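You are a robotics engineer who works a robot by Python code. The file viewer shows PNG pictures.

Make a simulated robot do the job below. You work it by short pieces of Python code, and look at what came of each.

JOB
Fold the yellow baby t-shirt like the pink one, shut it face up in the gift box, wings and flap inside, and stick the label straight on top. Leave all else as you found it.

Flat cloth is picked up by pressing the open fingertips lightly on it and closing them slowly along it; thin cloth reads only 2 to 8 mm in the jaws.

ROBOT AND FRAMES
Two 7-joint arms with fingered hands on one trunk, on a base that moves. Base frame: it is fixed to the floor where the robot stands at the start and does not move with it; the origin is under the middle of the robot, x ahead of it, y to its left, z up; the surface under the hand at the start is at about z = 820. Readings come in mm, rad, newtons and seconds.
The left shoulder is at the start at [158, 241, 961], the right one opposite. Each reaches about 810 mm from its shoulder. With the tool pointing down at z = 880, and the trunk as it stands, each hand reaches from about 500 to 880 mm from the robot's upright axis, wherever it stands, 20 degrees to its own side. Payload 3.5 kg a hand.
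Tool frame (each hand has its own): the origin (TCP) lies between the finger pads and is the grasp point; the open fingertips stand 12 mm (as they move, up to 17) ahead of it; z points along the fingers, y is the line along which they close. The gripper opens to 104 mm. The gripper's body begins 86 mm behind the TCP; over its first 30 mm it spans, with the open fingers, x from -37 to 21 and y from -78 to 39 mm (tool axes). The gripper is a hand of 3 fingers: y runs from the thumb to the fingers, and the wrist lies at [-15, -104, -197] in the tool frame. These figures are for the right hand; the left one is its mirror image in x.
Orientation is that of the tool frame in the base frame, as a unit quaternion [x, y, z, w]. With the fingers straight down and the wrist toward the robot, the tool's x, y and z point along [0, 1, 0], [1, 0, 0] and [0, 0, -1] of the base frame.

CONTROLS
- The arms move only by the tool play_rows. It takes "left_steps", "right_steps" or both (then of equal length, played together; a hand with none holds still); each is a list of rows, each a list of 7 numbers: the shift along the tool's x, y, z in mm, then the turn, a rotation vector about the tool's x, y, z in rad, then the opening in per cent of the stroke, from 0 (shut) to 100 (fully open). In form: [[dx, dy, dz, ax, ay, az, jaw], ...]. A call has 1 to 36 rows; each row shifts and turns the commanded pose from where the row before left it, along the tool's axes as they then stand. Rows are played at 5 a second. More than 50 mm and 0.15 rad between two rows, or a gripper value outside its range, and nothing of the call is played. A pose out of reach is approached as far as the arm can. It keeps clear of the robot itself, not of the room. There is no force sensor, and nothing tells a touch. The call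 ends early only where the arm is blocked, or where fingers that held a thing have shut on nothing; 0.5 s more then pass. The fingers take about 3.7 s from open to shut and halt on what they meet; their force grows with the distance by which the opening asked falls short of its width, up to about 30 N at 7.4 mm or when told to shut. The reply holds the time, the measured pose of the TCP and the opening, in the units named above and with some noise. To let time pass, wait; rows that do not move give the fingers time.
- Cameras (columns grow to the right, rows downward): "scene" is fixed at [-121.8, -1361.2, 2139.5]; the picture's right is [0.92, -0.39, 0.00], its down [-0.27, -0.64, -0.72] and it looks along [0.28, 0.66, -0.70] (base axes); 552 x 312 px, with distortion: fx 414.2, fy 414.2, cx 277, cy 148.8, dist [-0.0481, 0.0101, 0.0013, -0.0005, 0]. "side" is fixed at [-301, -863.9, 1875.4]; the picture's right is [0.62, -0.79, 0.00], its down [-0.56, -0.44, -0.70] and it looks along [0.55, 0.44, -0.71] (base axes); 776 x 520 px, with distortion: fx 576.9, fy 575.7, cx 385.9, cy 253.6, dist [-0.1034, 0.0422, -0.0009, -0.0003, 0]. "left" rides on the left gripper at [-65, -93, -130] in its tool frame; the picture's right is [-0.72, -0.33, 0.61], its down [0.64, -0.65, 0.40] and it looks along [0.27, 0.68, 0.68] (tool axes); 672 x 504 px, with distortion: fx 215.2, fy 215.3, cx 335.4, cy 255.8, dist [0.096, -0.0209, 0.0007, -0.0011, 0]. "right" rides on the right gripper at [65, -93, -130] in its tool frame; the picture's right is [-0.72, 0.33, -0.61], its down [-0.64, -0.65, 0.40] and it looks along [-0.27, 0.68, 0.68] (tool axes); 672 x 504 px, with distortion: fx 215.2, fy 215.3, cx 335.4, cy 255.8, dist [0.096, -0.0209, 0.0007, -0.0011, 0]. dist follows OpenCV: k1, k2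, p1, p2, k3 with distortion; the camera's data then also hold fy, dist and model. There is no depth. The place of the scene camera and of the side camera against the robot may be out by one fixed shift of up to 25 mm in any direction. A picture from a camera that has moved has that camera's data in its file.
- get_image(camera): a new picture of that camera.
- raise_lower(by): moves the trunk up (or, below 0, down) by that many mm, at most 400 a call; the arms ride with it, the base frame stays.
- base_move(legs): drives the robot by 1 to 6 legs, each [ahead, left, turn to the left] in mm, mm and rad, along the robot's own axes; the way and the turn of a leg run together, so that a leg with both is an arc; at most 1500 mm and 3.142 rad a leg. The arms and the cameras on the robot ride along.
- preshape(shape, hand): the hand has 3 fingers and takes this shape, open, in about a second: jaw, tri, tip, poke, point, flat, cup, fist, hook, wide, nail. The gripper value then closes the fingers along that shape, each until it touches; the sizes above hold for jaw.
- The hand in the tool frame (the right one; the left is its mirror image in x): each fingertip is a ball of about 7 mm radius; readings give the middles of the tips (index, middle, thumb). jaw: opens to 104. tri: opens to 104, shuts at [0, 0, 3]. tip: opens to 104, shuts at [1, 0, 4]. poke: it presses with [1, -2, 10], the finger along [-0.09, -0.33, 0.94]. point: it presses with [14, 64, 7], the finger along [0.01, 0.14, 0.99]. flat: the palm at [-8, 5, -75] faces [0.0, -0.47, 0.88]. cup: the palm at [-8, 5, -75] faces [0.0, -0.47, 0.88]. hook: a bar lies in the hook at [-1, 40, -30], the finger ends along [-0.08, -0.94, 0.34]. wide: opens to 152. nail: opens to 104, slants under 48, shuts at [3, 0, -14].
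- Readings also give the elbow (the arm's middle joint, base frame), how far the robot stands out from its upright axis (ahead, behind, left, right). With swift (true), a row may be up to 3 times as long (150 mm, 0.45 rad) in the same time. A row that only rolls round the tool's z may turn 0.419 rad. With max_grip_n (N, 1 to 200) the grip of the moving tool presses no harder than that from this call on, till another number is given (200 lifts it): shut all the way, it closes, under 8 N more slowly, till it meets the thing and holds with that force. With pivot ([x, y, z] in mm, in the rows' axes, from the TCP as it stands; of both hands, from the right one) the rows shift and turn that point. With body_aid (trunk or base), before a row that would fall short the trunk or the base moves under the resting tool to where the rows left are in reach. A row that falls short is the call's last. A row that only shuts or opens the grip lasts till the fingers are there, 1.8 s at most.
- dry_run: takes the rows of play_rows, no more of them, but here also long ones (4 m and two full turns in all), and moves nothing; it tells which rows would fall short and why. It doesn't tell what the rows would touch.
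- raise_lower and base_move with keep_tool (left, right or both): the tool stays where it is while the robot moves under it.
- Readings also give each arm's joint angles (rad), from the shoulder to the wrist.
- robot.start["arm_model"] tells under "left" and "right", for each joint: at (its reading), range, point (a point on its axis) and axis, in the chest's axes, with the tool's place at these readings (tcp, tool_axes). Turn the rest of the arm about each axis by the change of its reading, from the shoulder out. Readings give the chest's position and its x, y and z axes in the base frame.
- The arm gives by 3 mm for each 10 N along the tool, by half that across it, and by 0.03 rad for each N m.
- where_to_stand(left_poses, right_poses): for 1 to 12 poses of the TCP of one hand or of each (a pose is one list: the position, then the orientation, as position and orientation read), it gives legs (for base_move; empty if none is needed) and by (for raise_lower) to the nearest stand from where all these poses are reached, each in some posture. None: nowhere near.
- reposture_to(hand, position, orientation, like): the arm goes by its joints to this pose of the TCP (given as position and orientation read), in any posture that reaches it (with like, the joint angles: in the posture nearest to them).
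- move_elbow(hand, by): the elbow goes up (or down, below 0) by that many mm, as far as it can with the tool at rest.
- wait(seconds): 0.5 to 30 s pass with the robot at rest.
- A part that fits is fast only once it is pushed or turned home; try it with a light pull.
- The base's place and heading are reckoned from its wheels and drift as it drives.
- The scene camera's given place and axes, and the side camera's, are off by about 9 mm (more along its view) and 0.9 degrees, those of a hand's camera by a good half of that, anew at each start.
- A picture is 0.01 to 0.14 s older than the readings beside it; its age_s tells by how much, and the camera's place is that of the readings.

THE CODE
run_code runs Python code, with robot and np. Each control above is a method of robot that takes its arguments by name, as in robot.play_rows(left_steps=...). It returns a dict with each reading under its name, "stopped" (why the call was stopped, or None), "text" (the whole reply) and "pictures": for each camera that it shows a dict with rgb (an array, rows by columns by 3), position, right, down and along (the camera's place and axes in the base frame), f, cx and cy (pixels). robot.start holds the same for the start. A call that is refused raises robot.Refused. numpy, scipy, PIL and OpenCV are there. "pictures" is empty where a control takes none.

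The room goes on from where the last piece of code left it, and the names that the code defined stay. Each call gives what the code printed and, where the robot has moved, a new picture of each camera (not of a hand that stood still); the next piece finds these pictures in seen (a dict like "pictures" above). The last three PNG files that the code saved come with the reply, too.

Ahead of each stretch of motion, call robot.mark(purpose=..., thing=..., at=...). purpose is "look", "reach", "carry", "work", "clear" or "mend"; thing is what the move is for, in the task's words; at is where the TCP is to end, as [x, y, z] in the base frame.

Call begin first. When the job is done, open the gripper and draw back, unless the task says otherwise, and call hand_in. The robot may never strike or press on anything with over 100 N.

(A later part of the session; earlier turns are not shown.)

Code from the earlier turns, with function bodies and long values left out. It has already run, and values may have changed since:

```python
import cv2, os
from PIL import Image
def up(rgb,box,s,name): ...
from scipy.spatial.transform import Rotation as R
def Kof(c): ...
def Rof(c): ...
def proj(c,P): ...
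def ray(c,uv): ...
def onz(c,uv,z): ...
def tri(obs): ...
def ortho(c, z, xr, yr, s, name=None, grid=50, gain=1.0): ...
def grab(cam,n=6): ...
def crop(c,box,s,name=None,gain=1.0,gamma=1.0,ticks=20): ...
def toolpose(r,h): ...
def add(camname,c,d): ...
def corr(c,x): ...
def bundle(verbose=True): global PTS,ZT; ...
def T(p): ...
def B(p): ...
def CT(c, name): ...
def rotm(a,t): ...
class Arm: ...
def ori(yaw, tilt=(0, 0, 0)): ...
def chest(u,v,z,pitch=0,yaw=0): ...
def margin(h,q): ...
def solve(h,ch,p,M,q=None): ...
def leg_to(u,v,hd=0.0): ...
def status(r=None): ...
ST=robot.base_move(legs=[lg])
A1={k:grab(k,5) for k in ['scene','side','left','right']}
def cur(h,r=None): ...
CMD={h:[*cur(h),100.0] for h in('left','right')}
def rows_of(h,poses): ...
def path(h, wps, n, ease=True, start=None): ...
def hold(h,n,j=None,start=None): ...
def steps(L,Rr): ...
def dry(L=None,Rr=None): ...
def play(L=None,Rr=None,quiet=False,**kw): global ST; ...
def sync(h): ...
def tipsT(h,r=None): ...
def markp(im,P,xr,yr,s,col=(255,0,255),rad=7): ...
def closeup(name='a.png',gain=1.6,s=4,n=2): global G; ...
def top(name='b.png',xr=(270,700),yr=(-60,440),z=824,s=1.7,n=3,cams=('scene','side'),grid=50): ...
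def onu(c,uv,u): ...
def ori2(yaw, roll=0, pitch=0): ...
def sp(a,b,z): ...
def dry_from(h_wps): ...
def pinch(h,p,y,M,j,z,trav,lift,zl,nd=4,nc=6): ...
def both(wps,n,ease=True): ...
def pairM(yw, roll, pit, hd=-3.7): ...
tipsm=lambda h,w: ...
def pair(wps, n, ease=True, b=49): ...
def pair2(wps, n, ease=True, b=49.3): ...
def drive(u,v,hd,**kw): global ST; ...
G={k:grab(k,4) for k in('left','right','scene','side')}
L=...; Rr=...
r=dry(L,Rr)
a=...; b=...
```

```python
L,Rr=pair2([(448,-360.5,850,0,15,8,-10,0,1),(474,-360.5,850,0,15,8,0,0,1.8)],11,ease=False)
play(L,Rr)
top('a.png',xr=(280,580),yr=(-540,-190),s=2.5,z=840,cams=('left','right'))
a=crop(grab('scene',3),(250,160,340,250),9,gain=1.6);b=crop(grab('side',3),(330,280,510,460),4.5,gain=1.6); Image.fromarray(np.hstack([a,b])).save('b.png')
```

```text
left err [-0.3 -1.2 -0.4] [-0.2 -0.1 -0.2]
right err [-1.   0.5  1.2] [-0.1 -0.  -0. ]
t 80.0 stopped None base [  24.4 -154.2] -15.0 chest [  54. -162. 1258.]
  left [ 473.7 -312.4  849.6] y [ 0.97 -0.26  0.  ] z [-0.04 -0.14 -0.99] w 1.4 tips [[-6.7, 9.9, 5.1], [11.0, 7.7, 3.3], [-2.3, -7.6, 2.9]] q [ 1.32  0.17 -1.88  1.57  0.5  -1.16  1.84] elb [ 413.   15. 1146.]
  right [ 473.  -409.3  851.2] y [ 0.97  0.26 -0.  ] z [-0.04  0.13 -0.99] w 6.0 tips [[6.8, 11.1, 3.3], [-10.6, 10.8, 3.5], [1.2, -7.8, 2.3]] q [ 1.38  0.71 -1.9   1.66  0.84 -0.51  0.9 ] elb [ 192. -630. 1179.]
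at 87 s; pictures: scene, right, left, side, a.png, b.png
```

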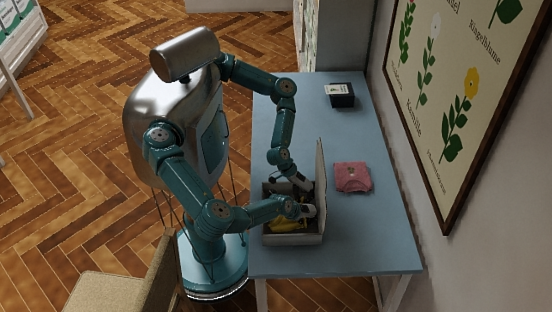

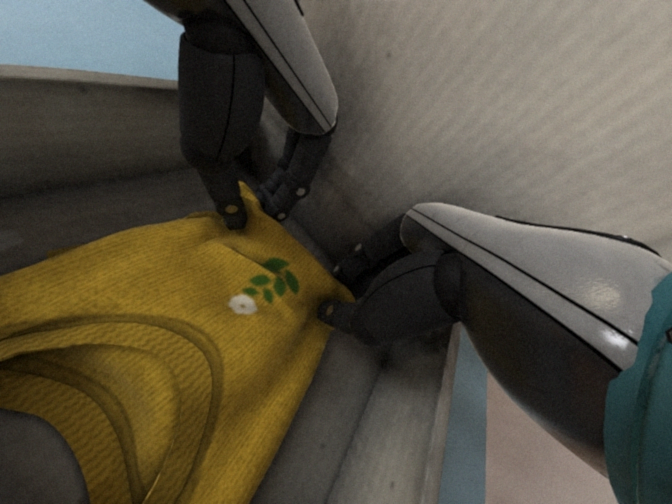

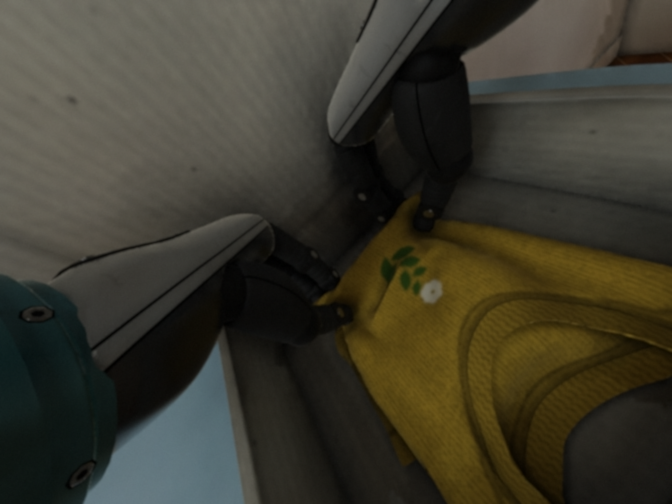

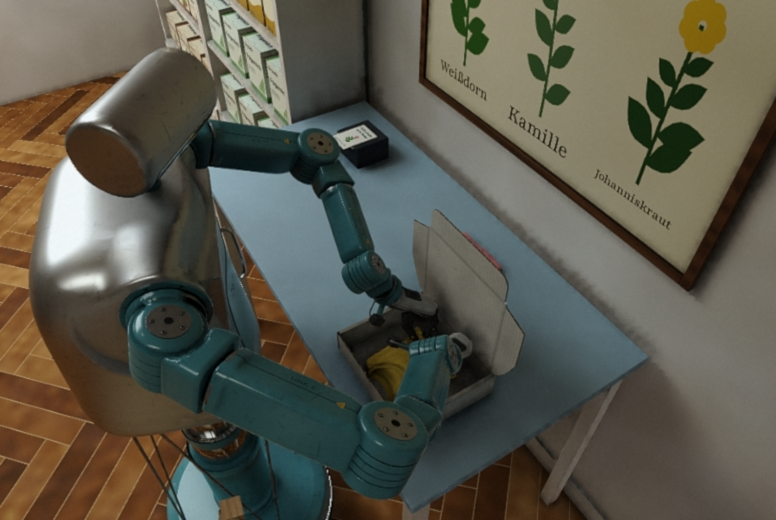

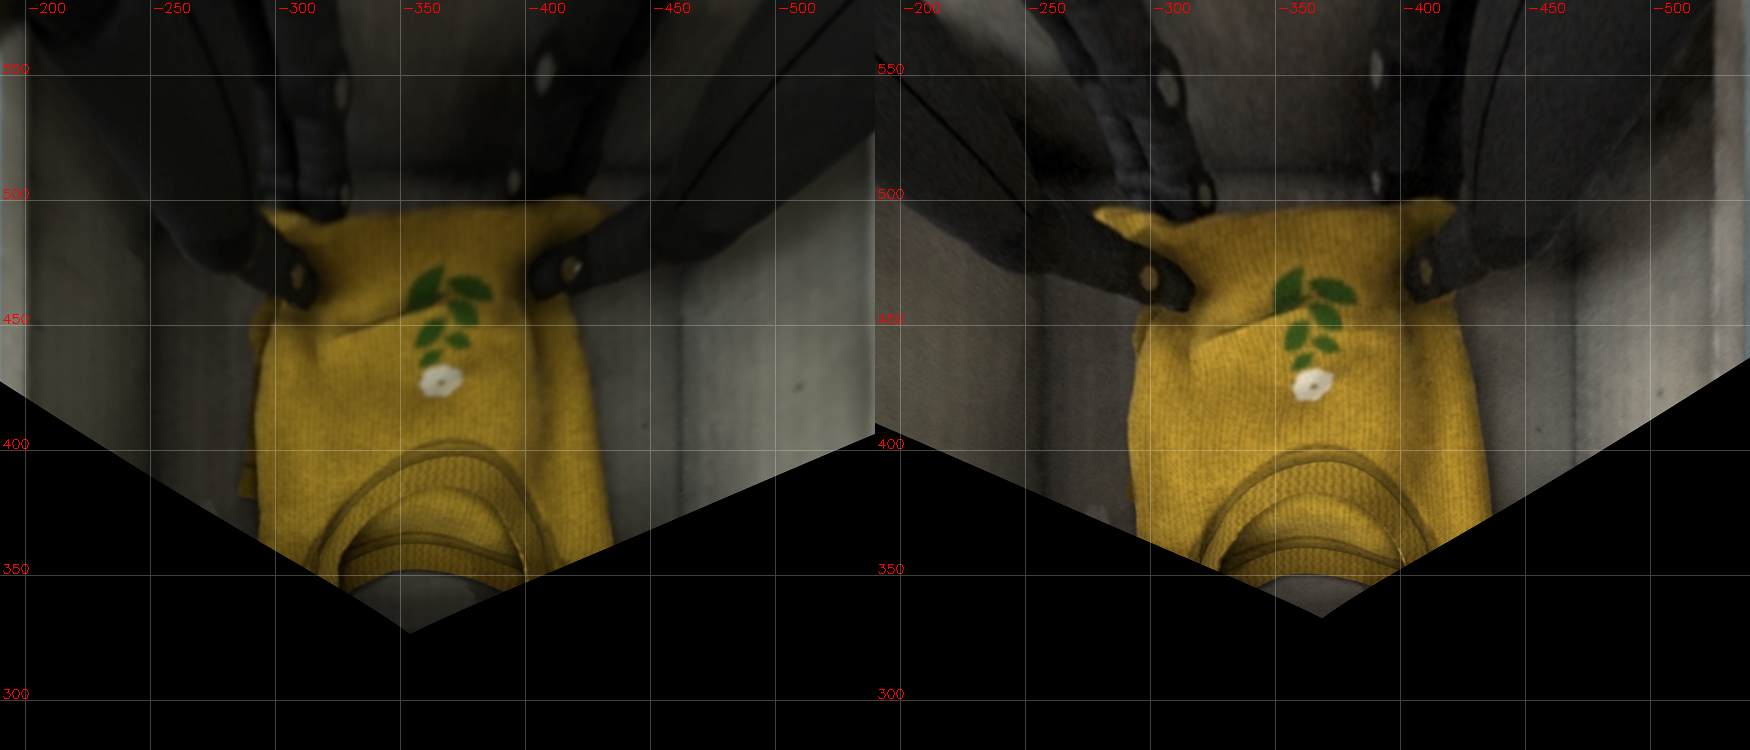

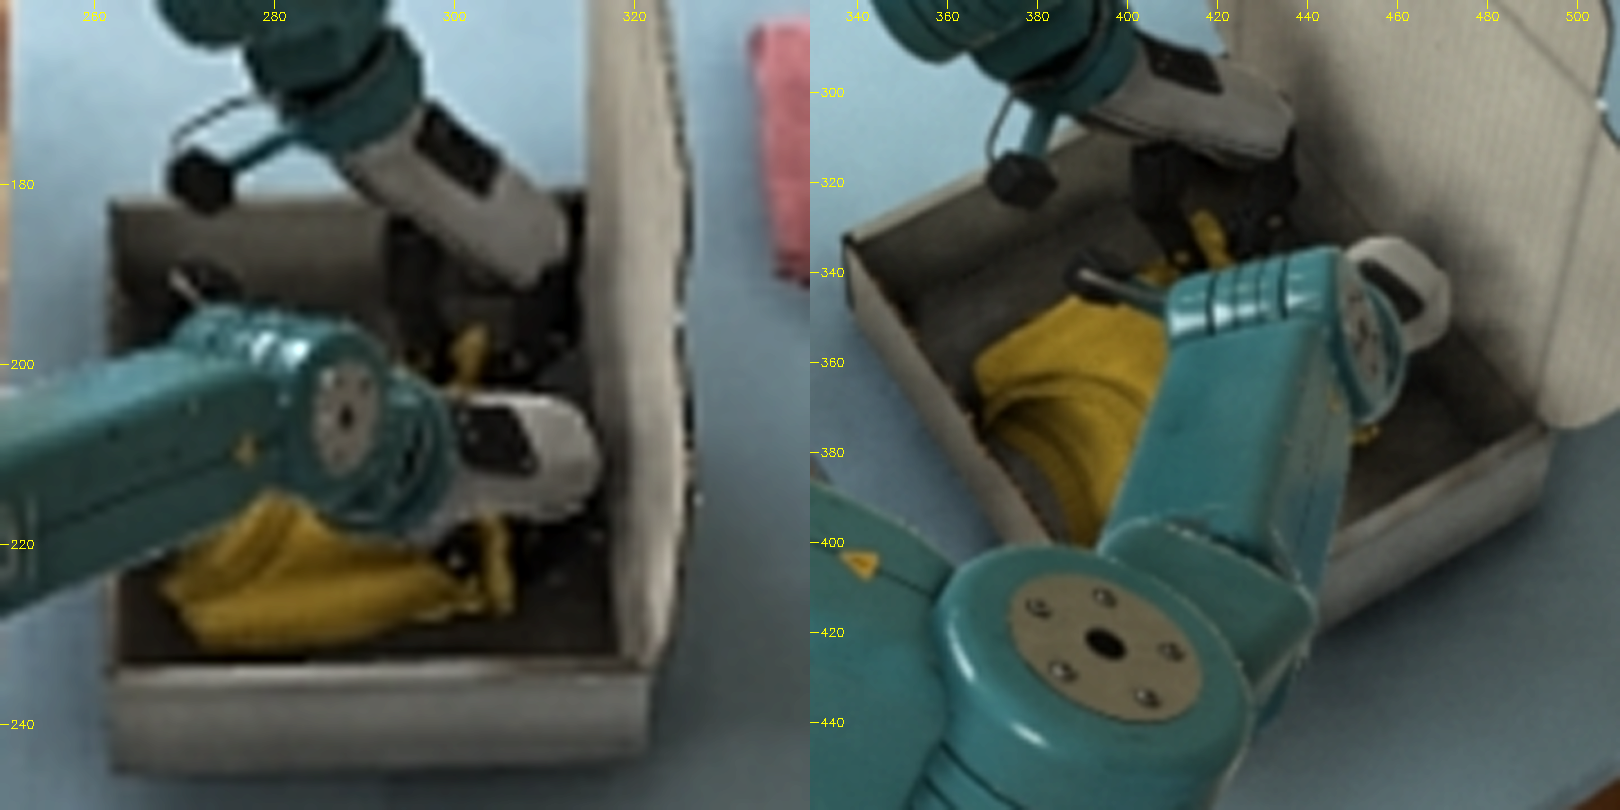

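```python
L,Rr=pair2([(482,-360.5,851,0,15,8,8,0,2),(483,-360.5,855,0,15,8,10,16,4),(484,-360.5,863,0,15,8,12,36,8),(484,-360.5,895,0,15,8,12,36,11)],11,ease=False)
L+=path('left',[((455,-270,960),ori2(-30,-6,5),40)],5,start=list(L[-1])); Rr+=path('right',[((455,-451,960),ori2(30,6,5),40)],5,start=list(Rr[-1]))
r=dry(L,Rr)
if 'every row is in reach' in r['text']:
    robot.mark(purpose='clear',thing='folded yellow t-shirt in the gift box',at=B([455,-270,960]).round().tolist())
    play(L,Rr)
    top('a.png',xr=(280,580),yr=(-540,-190),s=2.5,z=842,cams=('left','right'))
    a=crop(grab('scene',3),(250,160,340,250),9,gain=1.6);b=crop(grab('side',3),(330,280,510,460),4.5,gain=1.6); Image.fromarray(np.hstack([a,b])).save('b.png')
```

```text
left_steps 16 max step 20.4 0.07
right_steps 16 max step 20.4 0.07
every row is in reach
left fingertips at the last pose, as now bent (base frame): [[329.0, -427.0, 956.0], [342.0, -415.0, 955.0], [321.0, -409.0, 956.0]]
right fingertips at the last pose, as now bent (base frame): [[274.0, -574.0, 959.0], [277.0, -591.0, 957.0], [256.0, -583.0, 958.0]]
left err [-0.6  0.  -1.2] [-0.4  0.  -0.1]
right err [-0.1  0.6  0.7] [ 0.2 -0.   0.1]
t 91.2 stopped None base [  24.3 -154.3] -15.0 chest [  54. -162. 1257.]
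  left [ 454.4 -270.   958.8] y [ 0.86 -0.5   0.09] z [ 0.02 -0.14 -0.99] w 41.5 tips [[-5.7, 26.7, 3.8], [11.5, 28.2, 3.8], [0.9, -27.7, 3.1]] q [ 1.56  0.41 -1.86  2.04  0.56 -1.19  1.68] elb [ 435.   84. 1217.]
  right [ 454.9 -450.4  960.7] y [0.86 0.5  0.09] z [ 0.02  0.14 -0.99] w 40.3 tips [[5.9, 28.3, 4.0], [-11.3, 27.8, 4.5], [0.0, -27.6, 2.5]] q [ 1.8   0.91 -2.14  1.83  1.56 -0.37  0.13] elb [ 150. -668. 1269.]
at 91 s; pictures: scene, right, left, side, a.png, b.png
```

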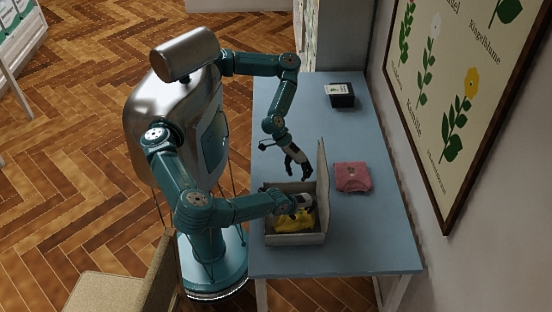

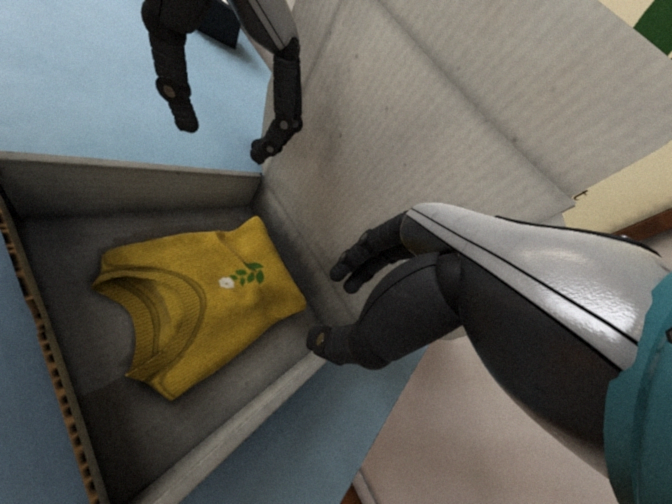

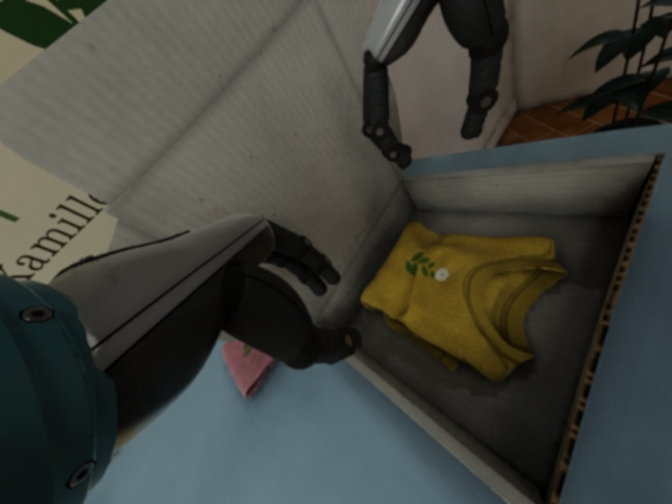

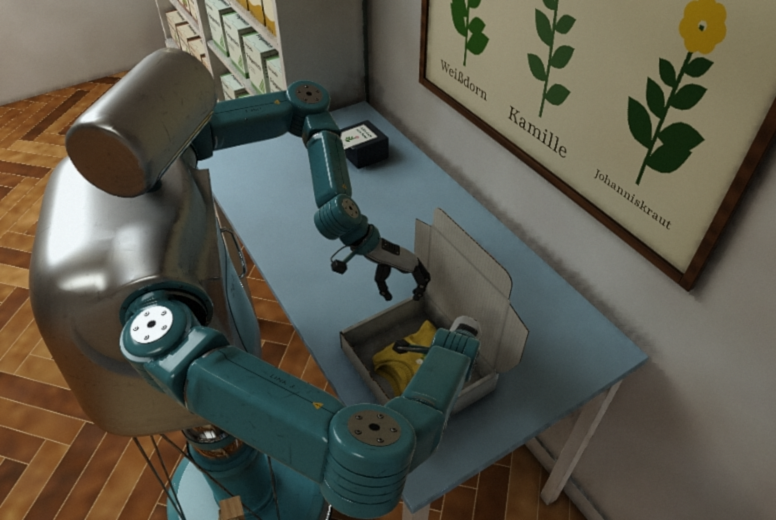

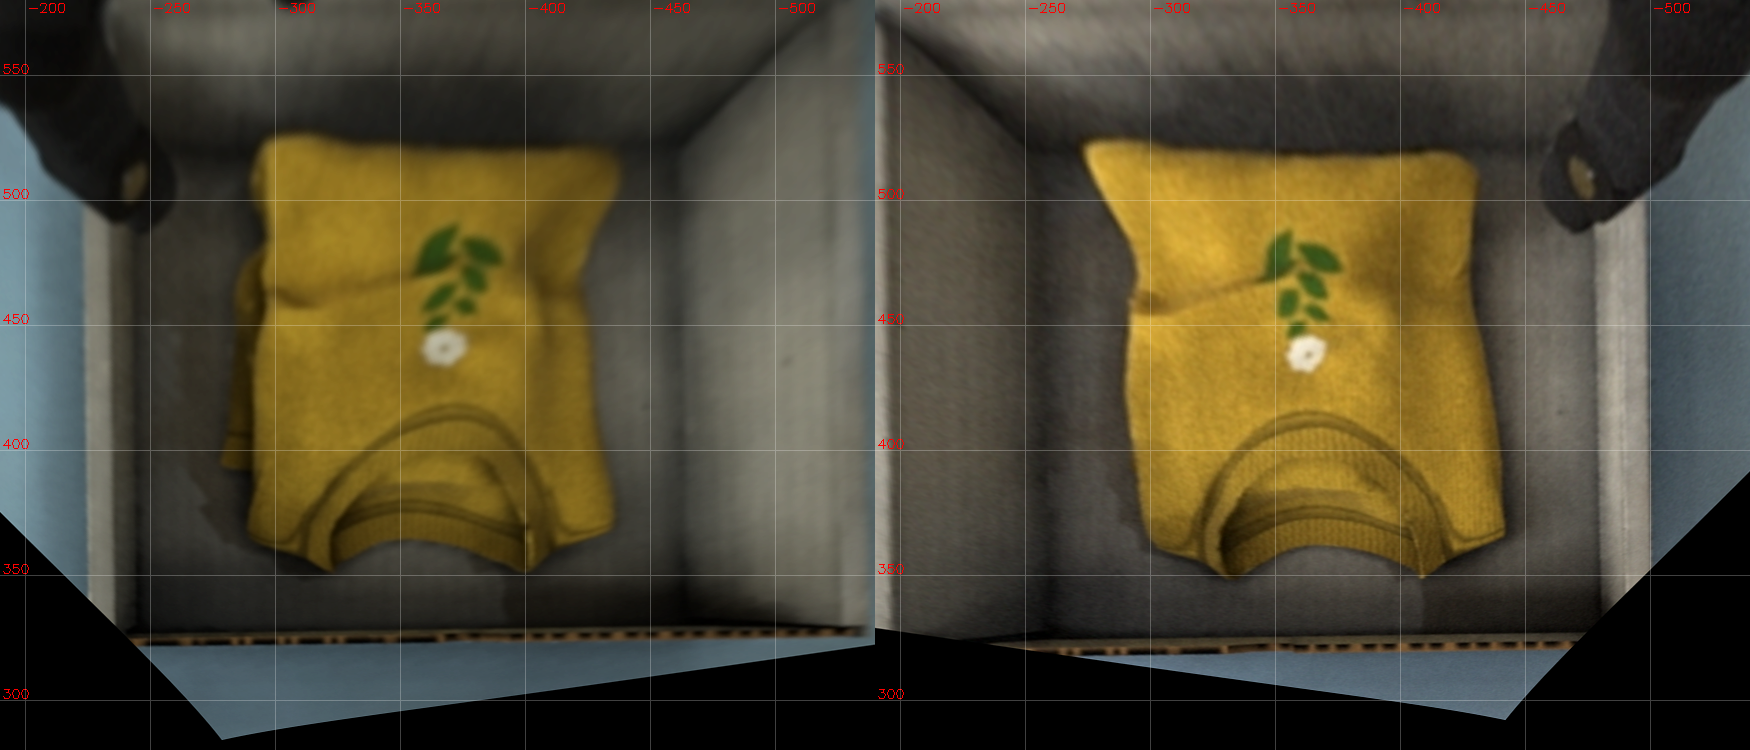

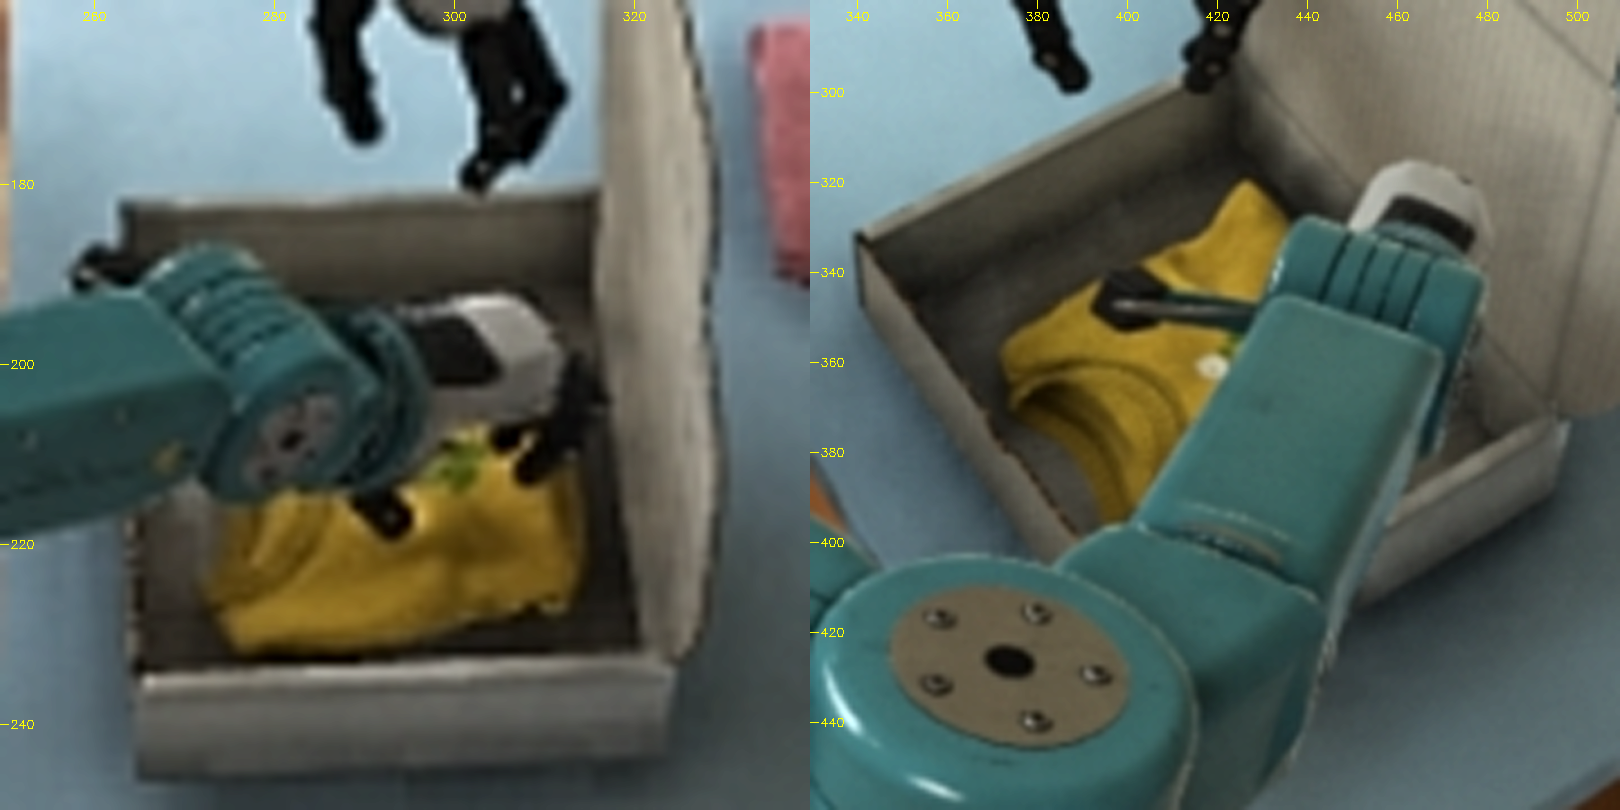

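```python
G={k:grab(k,6) for k in('left','right','scene','side')}
crop(G['left'],(0,0,672,504),2.4,'a.png',gain=1.7,ticks=20)
crop(G['right'],(0,0,672,504),2.4,'b.png',gain=1.3,ticks=20)
cl,cr,cs,cd=[CT(G[k],k) for k in('left','right','scene','side')]
for n,a,b in [('foldL',(361,298),(257,216)),('foldR',(413,222),(306,305)),('flower',(441.5,274.5),(226,283)),('collarL',(534,358),(93,285)),('collarR',(568,273),(125,376)),('shL',(498,381),(106,252)),('shR',(554,240),(172,400))]:
    print(n,tri([(cl,a),(cr,b)]))
def planeview(c,o,e1,e2,r1,r2,s,gain=1.5,grid=20):
    # image right = e1, up = e2
    W=int((r1[1]-r1[0])*s);H=int((r2[1]-r2[0])*s)
    a=r1[0]+(np.arange(W)+.5)/s; b=r2[1]-(np.arange(H)+.5)/s
    BB,AA=np.meshgrid(b,a,indexing='ij')
    P=np.array(o)+AA.reshape(-1,1)*np.array(e1)+BB.reshape(-1,1)*np.array(e2)
    uv=proj(c,P).astype(np.float32)
    im=cv2.remap(np.ascontiguousarray(c['rgb']),uv[:,0].reshape(H,W),uv[:,1].reshape(H,W),cv2.INTER_CUBIC)
    im=np.clip(im*float(gain),0,255).astype(np.uint8); ov=im.copy()
    for x in range(int(np.ceil(r1[0]/grid)*grid),int(r1[1])+1,grid):
        X=int((x-r1[0])*s); cv2.line(ov,(X,0),(X,H),(0,0,255),1)
        for I in(im,ov): cv2.putText(I,str(x),(X+2,12),0,0.38,(255,0,0),1)
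    for y in range(int(np.ceil(r2[0]/grid)*grid),int(r2[1])+1,grid):
        Y=int((r2[1]-y)*s); cv2.line(ov,(0,Y),(W,Y),(0,0,255),1)
        for I in(im,ov): cv2.putText(I,str(y),(2,Y-2),0,0.38,(255,0,0),1)
    return cv2.addWeighted(im,0.85,ov,0.15,0)
a=planeview(CT(A1['side'],'side'),(533,-364,0),(0,-1,0),(0,0,1),(-190,190),(860,1170),3,gain=1.8)
Image.fromarray(a).save('c.png')
```

```text
foldL (array([ 501.2, -295.1,  869. ]), array([0.6, 0.6]))
foldR (array([ 505.9, -428.9,  853.1]), array([1.1, 1.1]))
flower (array([ 437.2, -365. ,  847.3]), array([1.2, 1.2]))
collarL (array([ 350.9, -323.7,  828.4]), array([0.8, 0.8]))
collarR (array([ 350.2, -407.4,  830.9]), array([1.2, 1.2]))
shL (array([ 365.5, -292.6,  828. ]), array([0.8, 0.8]))
shR (array([ 368.1, -441.4,  829.7]), array([0.3, 0.3]))
at 91 s; pictures: a.png, b.png, c.png
```

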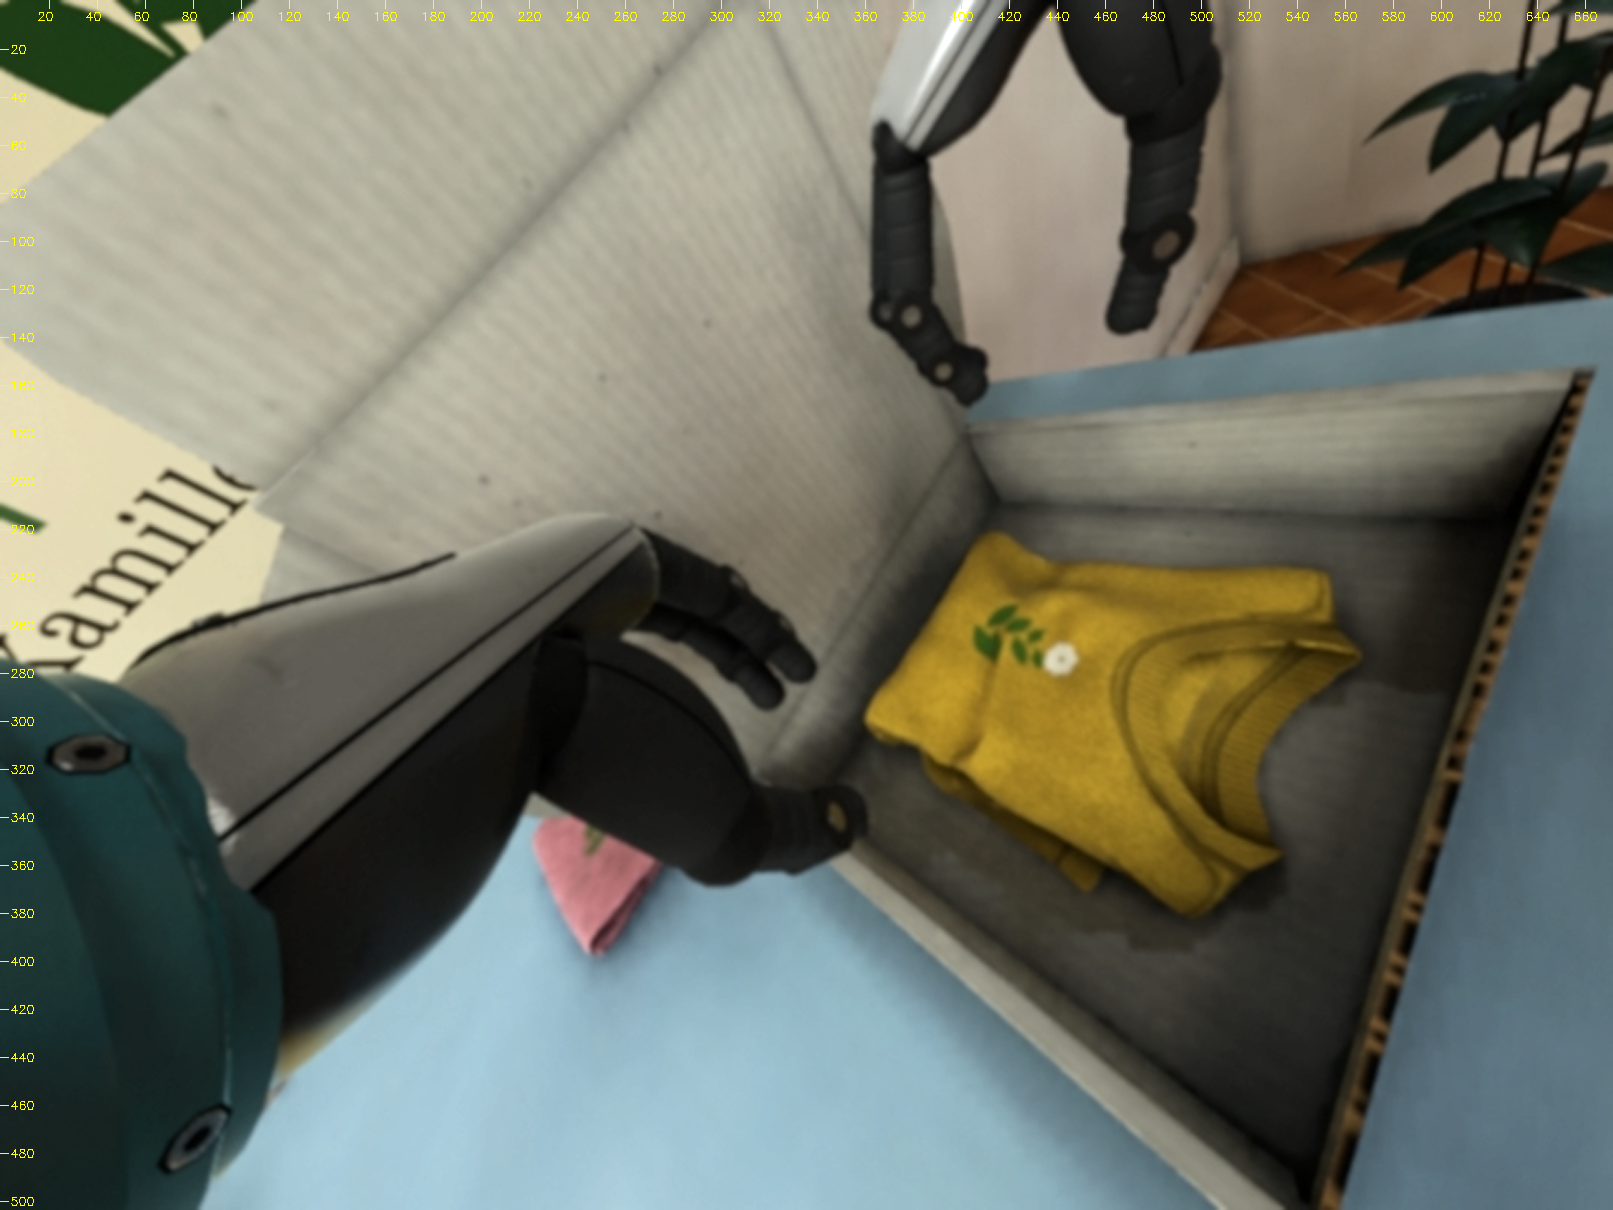

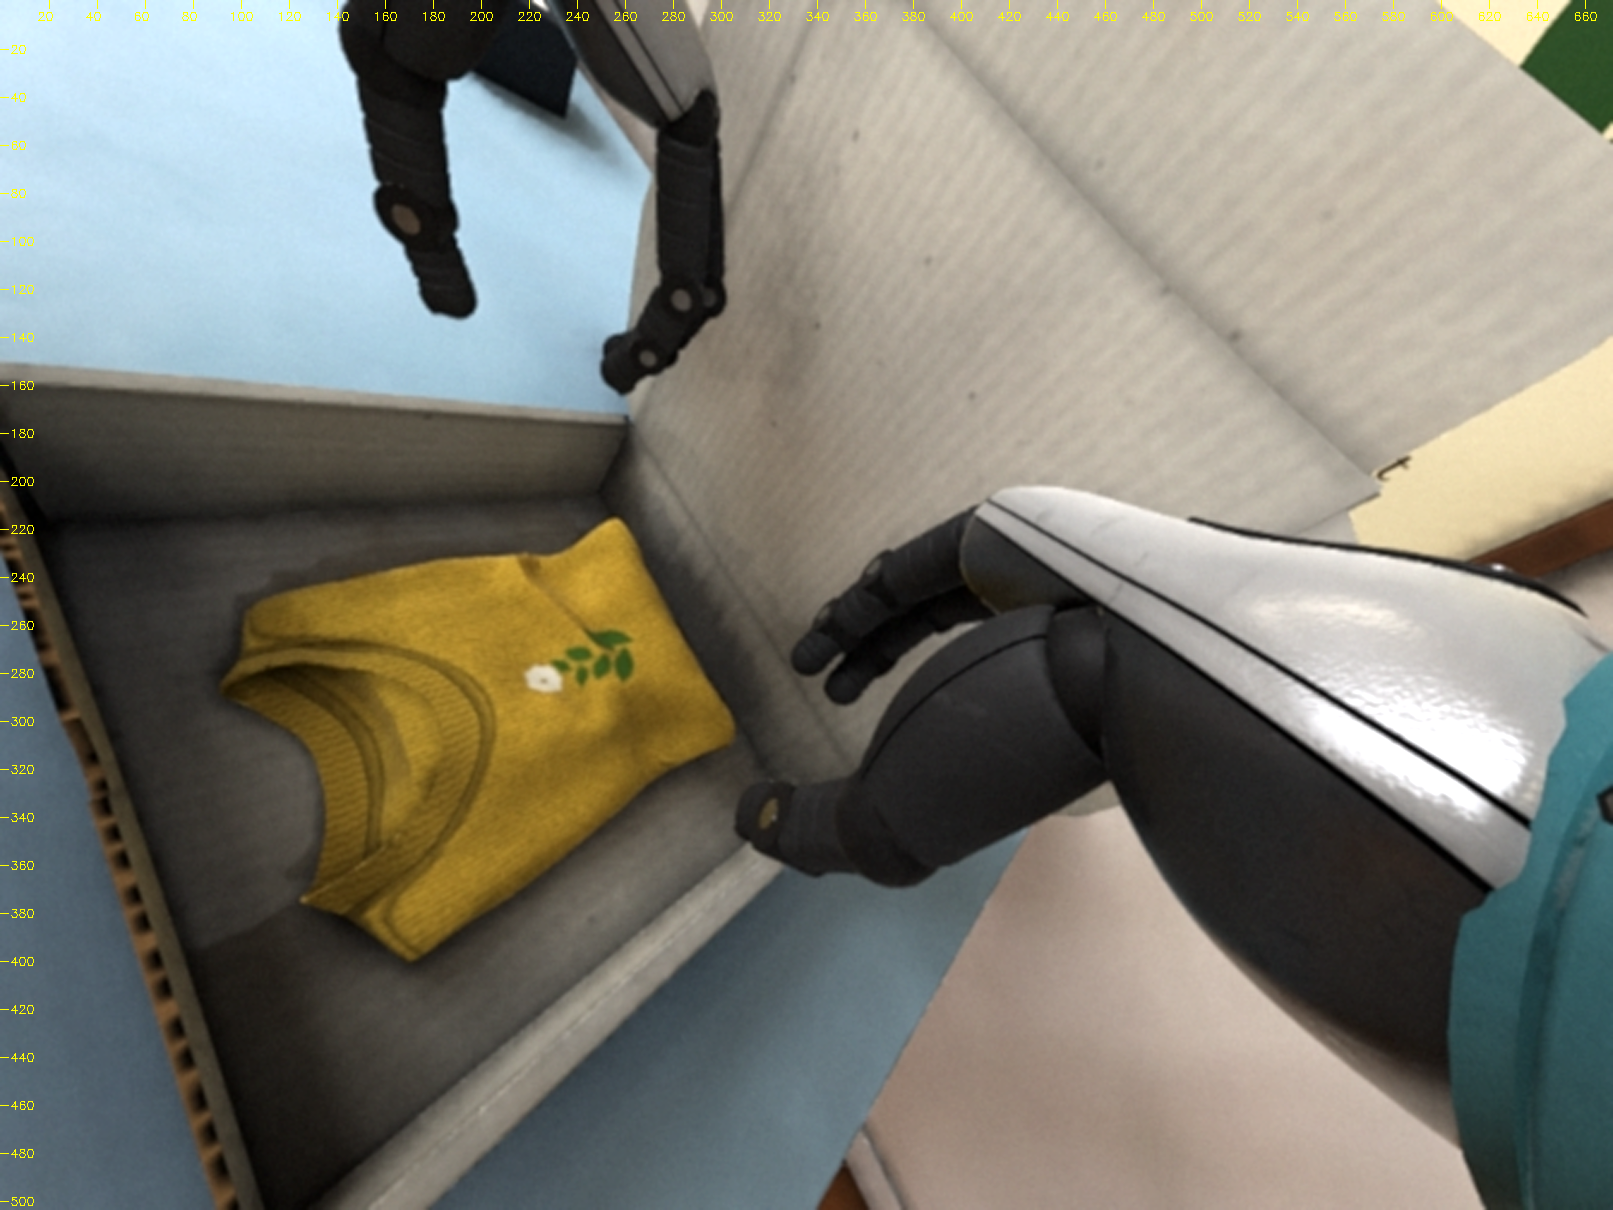

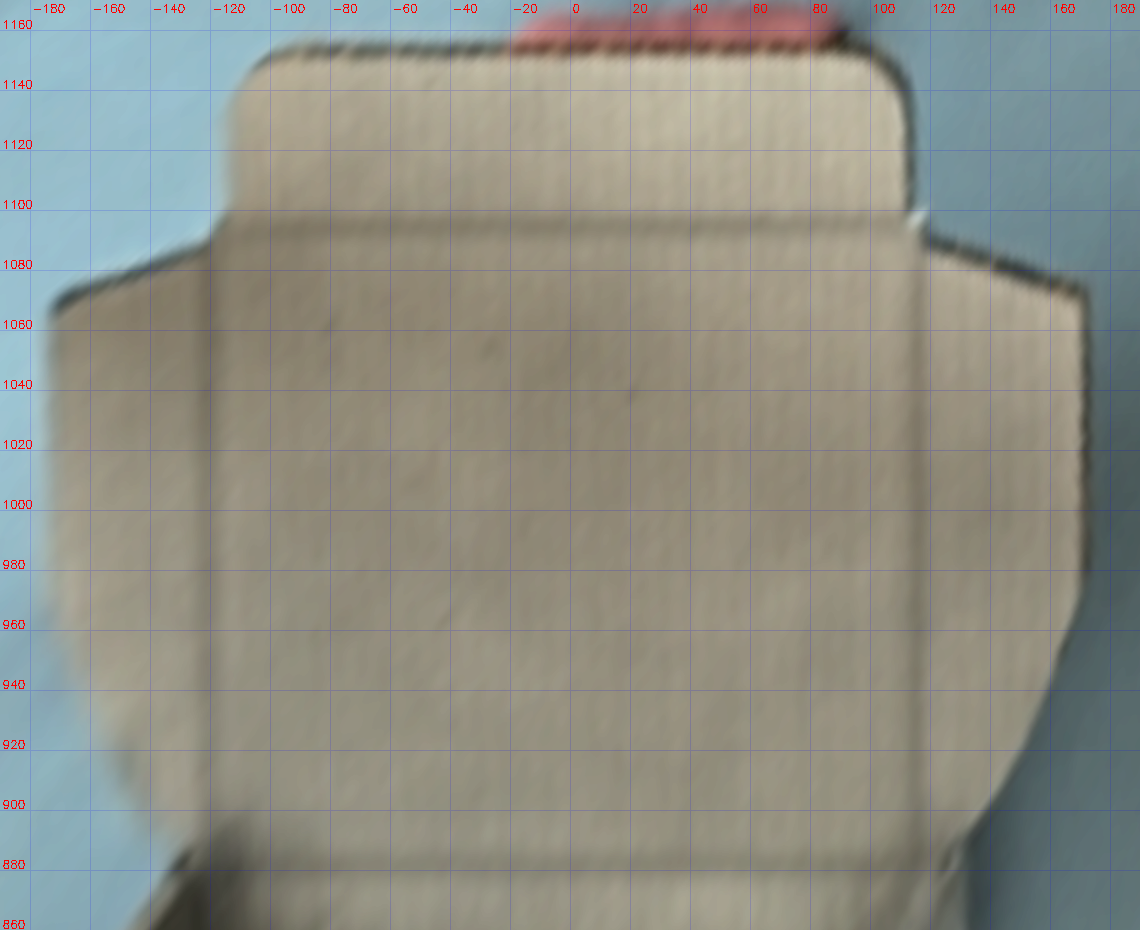

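```python
ims=[]
for h,c in(('right',cl),('left',cr)):
    p,M=cur(h); x0=6 if h=='right' else -6
    ims.append(planeview(c,p+M[:,0]*x0,M[:,1],-M[:,2],(-110,90),(-30,150),4,gain=2.2,grid=10))
Image.fromarray(np.hstack(ims)).save('a.png')
a=ortho(cl,885,(300,570),(-520,-210),2.8,grid=20,gain=1.7);b=ortho(cr,885,(300,570),(-520,-210),2.8,grid=20,gain=1.4)
Image.fromarray(np.hstack([a,b])).save('b.png')
for n,a,b in [('speck1',(250.5,156.7),(386,108)),('speck2',(294,134.5),(404,164)),('speck3',(260,53),(513.5,139.5)),('s',(260,53),(485,120)),('s',(273.5,29),(513.5,139.5)),('s4',(201,199),(356,56)),('s5',(285,179),(340,135))]:
    print(n,tri([(cl,a),(cr,b)]))
print('wall speck',tri([(cl,(496,184.5)),(cr,(245.5,382.5))]))
```

```text
speck1 (array([ 538. , -333.7, 1053.1]), array([0.8, 0.8]))
speck2 (array([ 539.4, -380.6, 1037.3]), array([0.6, 0.6]))
speck3 (array([ 569.5, -419.5, 1093.5]), array([3.3, 3.3]))
s (array([ 541.7, -401. , 1091.1]), array([1.2, 1.2]))
s (array([ 542.1, -423.9, 1094.3]), array([1., 1.]))
s4 (array([ 536.4, -280.4, 1059.7]), array([0.9, 0.9]))
s5 (array([ 507.5, -331.8, 1024.8]), array([4.5, 4.5]))
wall speck (array([ 409.5, -461.6,  884.9]), array([7.9, 7.9]))
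at 91 s; pictures: a.png, b.png
```

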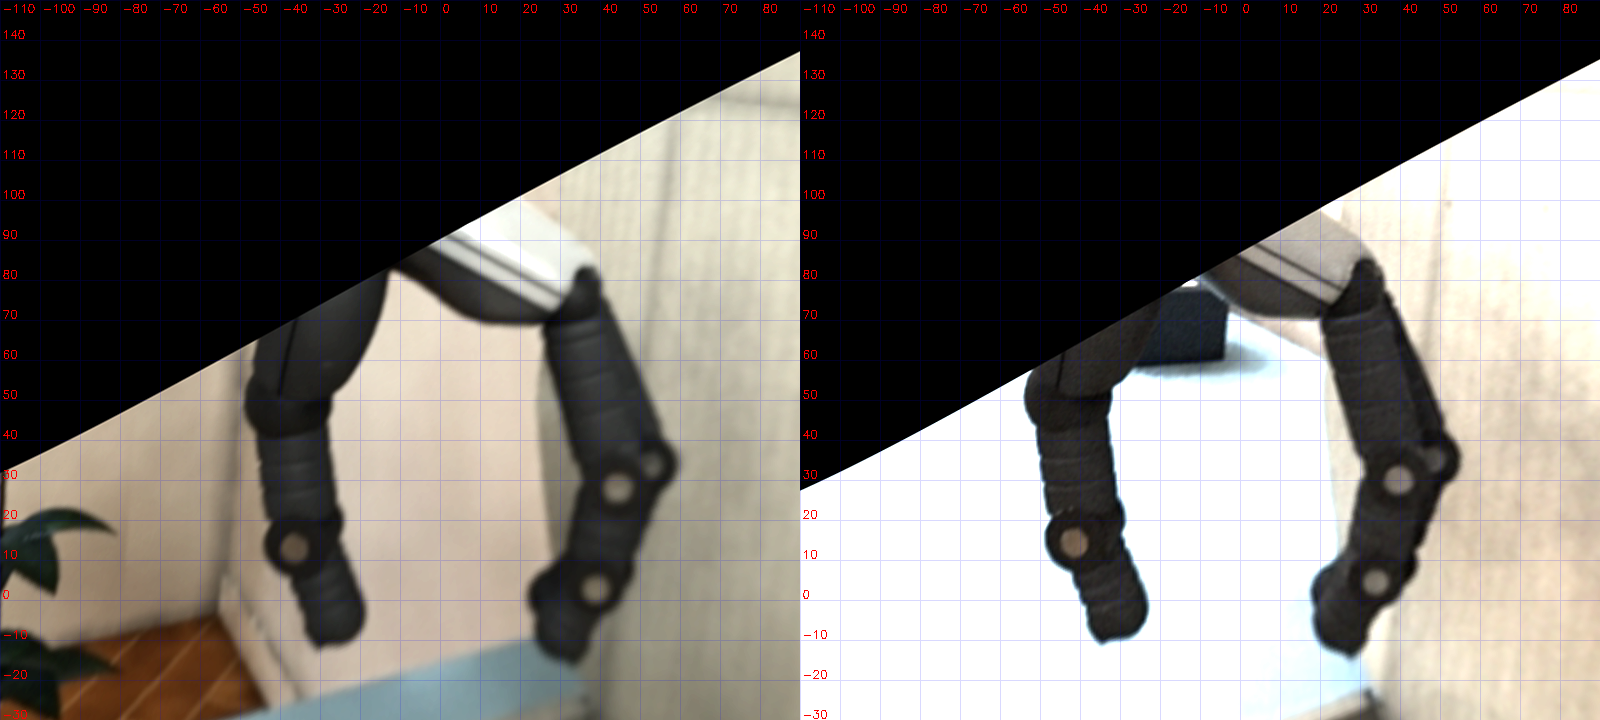

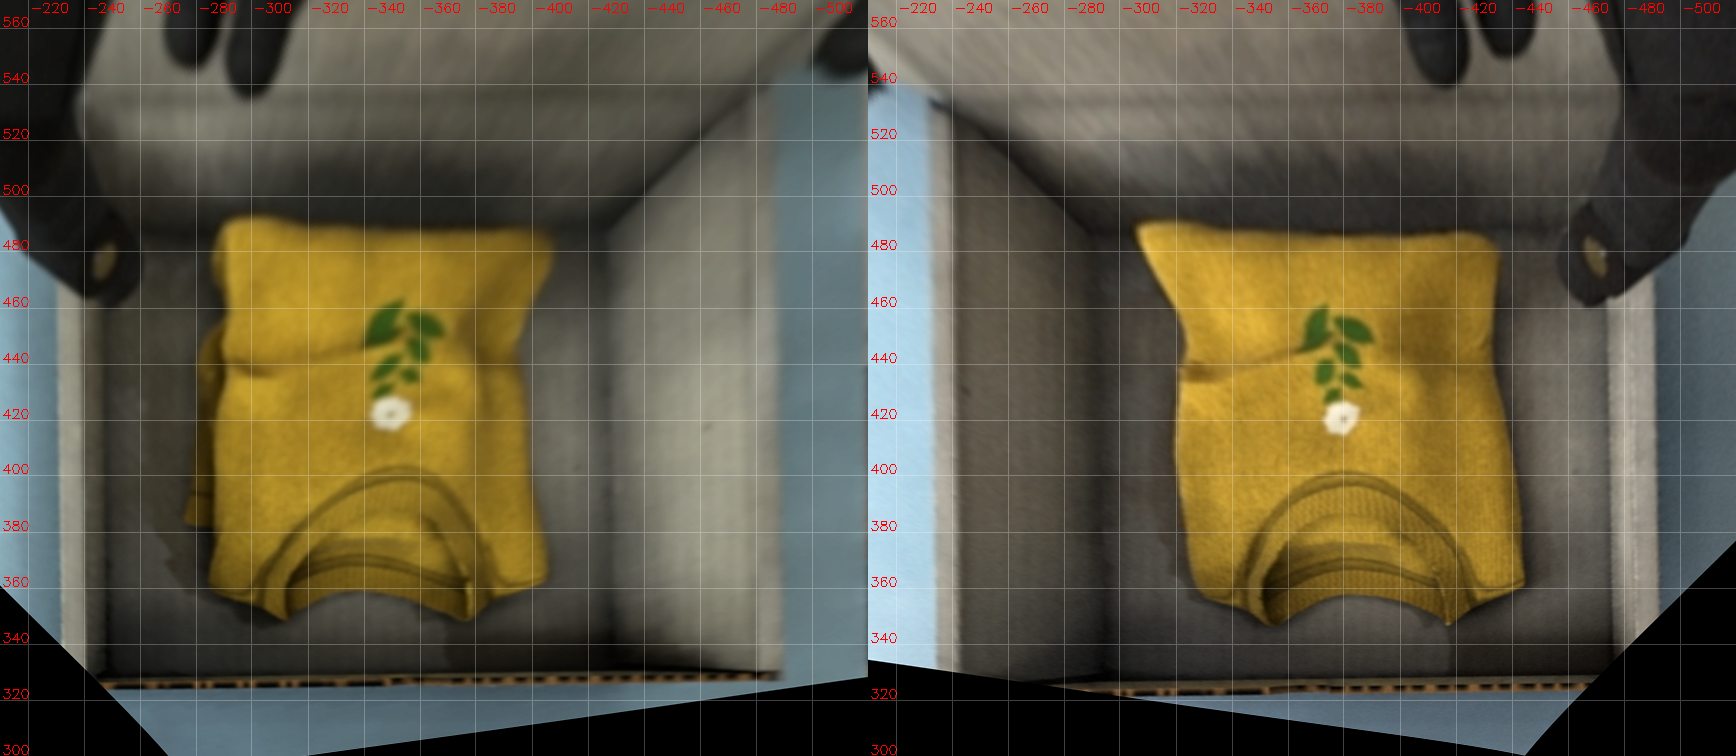

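```python
ML,MR=ori2(-28,-7,22),ori2(28,7,22)
L=path('left',[((478,-308,900),ML,8,5),((486,-310,872),ML,6,7),((496,-310,843),ML,6,10),((496,-310,843),ML,6,12),((484,-306,900),ML,6,15)],15,ease=False)
Rr=path('right',[((480,-414,900),MR,8,5),((488,-412,870),MR,6,7),((497,-412,843),MR,6,10),((497,-412,843),MR,6,12),((485,-416,900),MR,6,15)],15,ease=False)
r=dry(L,Rr)
if 'every row is in reach' in r['text']:
    robot.mark(purpose='work',thing='pat the folded yellow t-shirt flat in the gift box',at=B([496,-310,843]).round().tolist())
    play(L,Rr)
    top('a.png',xr=(280,580),yr=(-540,-190),s=2.5,z=842,cams=('left','right'))
    a=crop(G['left'],(200,150,672,504),2,gain=2);b=crop(G['right'],(0,150,472,504),2,gain=1.7); Image.fromarray(np.hstack([a,b])).save('b.png')
```

```text
left_steps 15 max step 29.0 0.06
right_steps 15 max step 29.0 0.06
every row is in reach
left fingertips at the last pose, as now bent (base frame): [[355.0, -483.0, 906.0], [369.0, -473.0, 905.0], [326.0, -440.0, 886.0]]
right fingertips at the last pose, as now bent (base frame): [[331.0, -551.0, 909.0], [334.0, -567.0, 907.0], [280.0, -563.0, 888.0]]
left err [-0.4  0.1 -1.6] [-0.  -0.3  0.3]
right err [-0.9  0.2  0.9] [-0.2 -0.2  0.3]
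t 94.9 stopped None base [  24.5 -154.3] -15.0 chest [  54. -162. 1258.]
  left [ 483.6 -305.9  898.4] y [ 0.82 -0.43  0.38] z [ 0.28 -0.28 -0.92] w 7.0 tips [[-6.4, 10.1, 4.0], [12.0, 10.1, 3.6], [0.4, -11.7, 3.9]] q [ 1.34  0.3  -1.97  1.83 -0.01 -1.19  1.92] elb [ 419.   55. 1151.]
  right [ 484.1 -415.8  900.9] y [0.82 0.44 0.38] z [ 0.27  0.28 -0.92] w 5.5 tips [[5.7, 9.9, 3.6], [-10.9, 9.7, 4.3], [0.1, -9.8, 3.2]] q [ 1.25  0.9  -1.74  1.71  0.77 -0.11  0.6 ] elb [ 139. -660. 1168.]
at 95 s; pictures: scene, right, left, side, a.png, b.png
```

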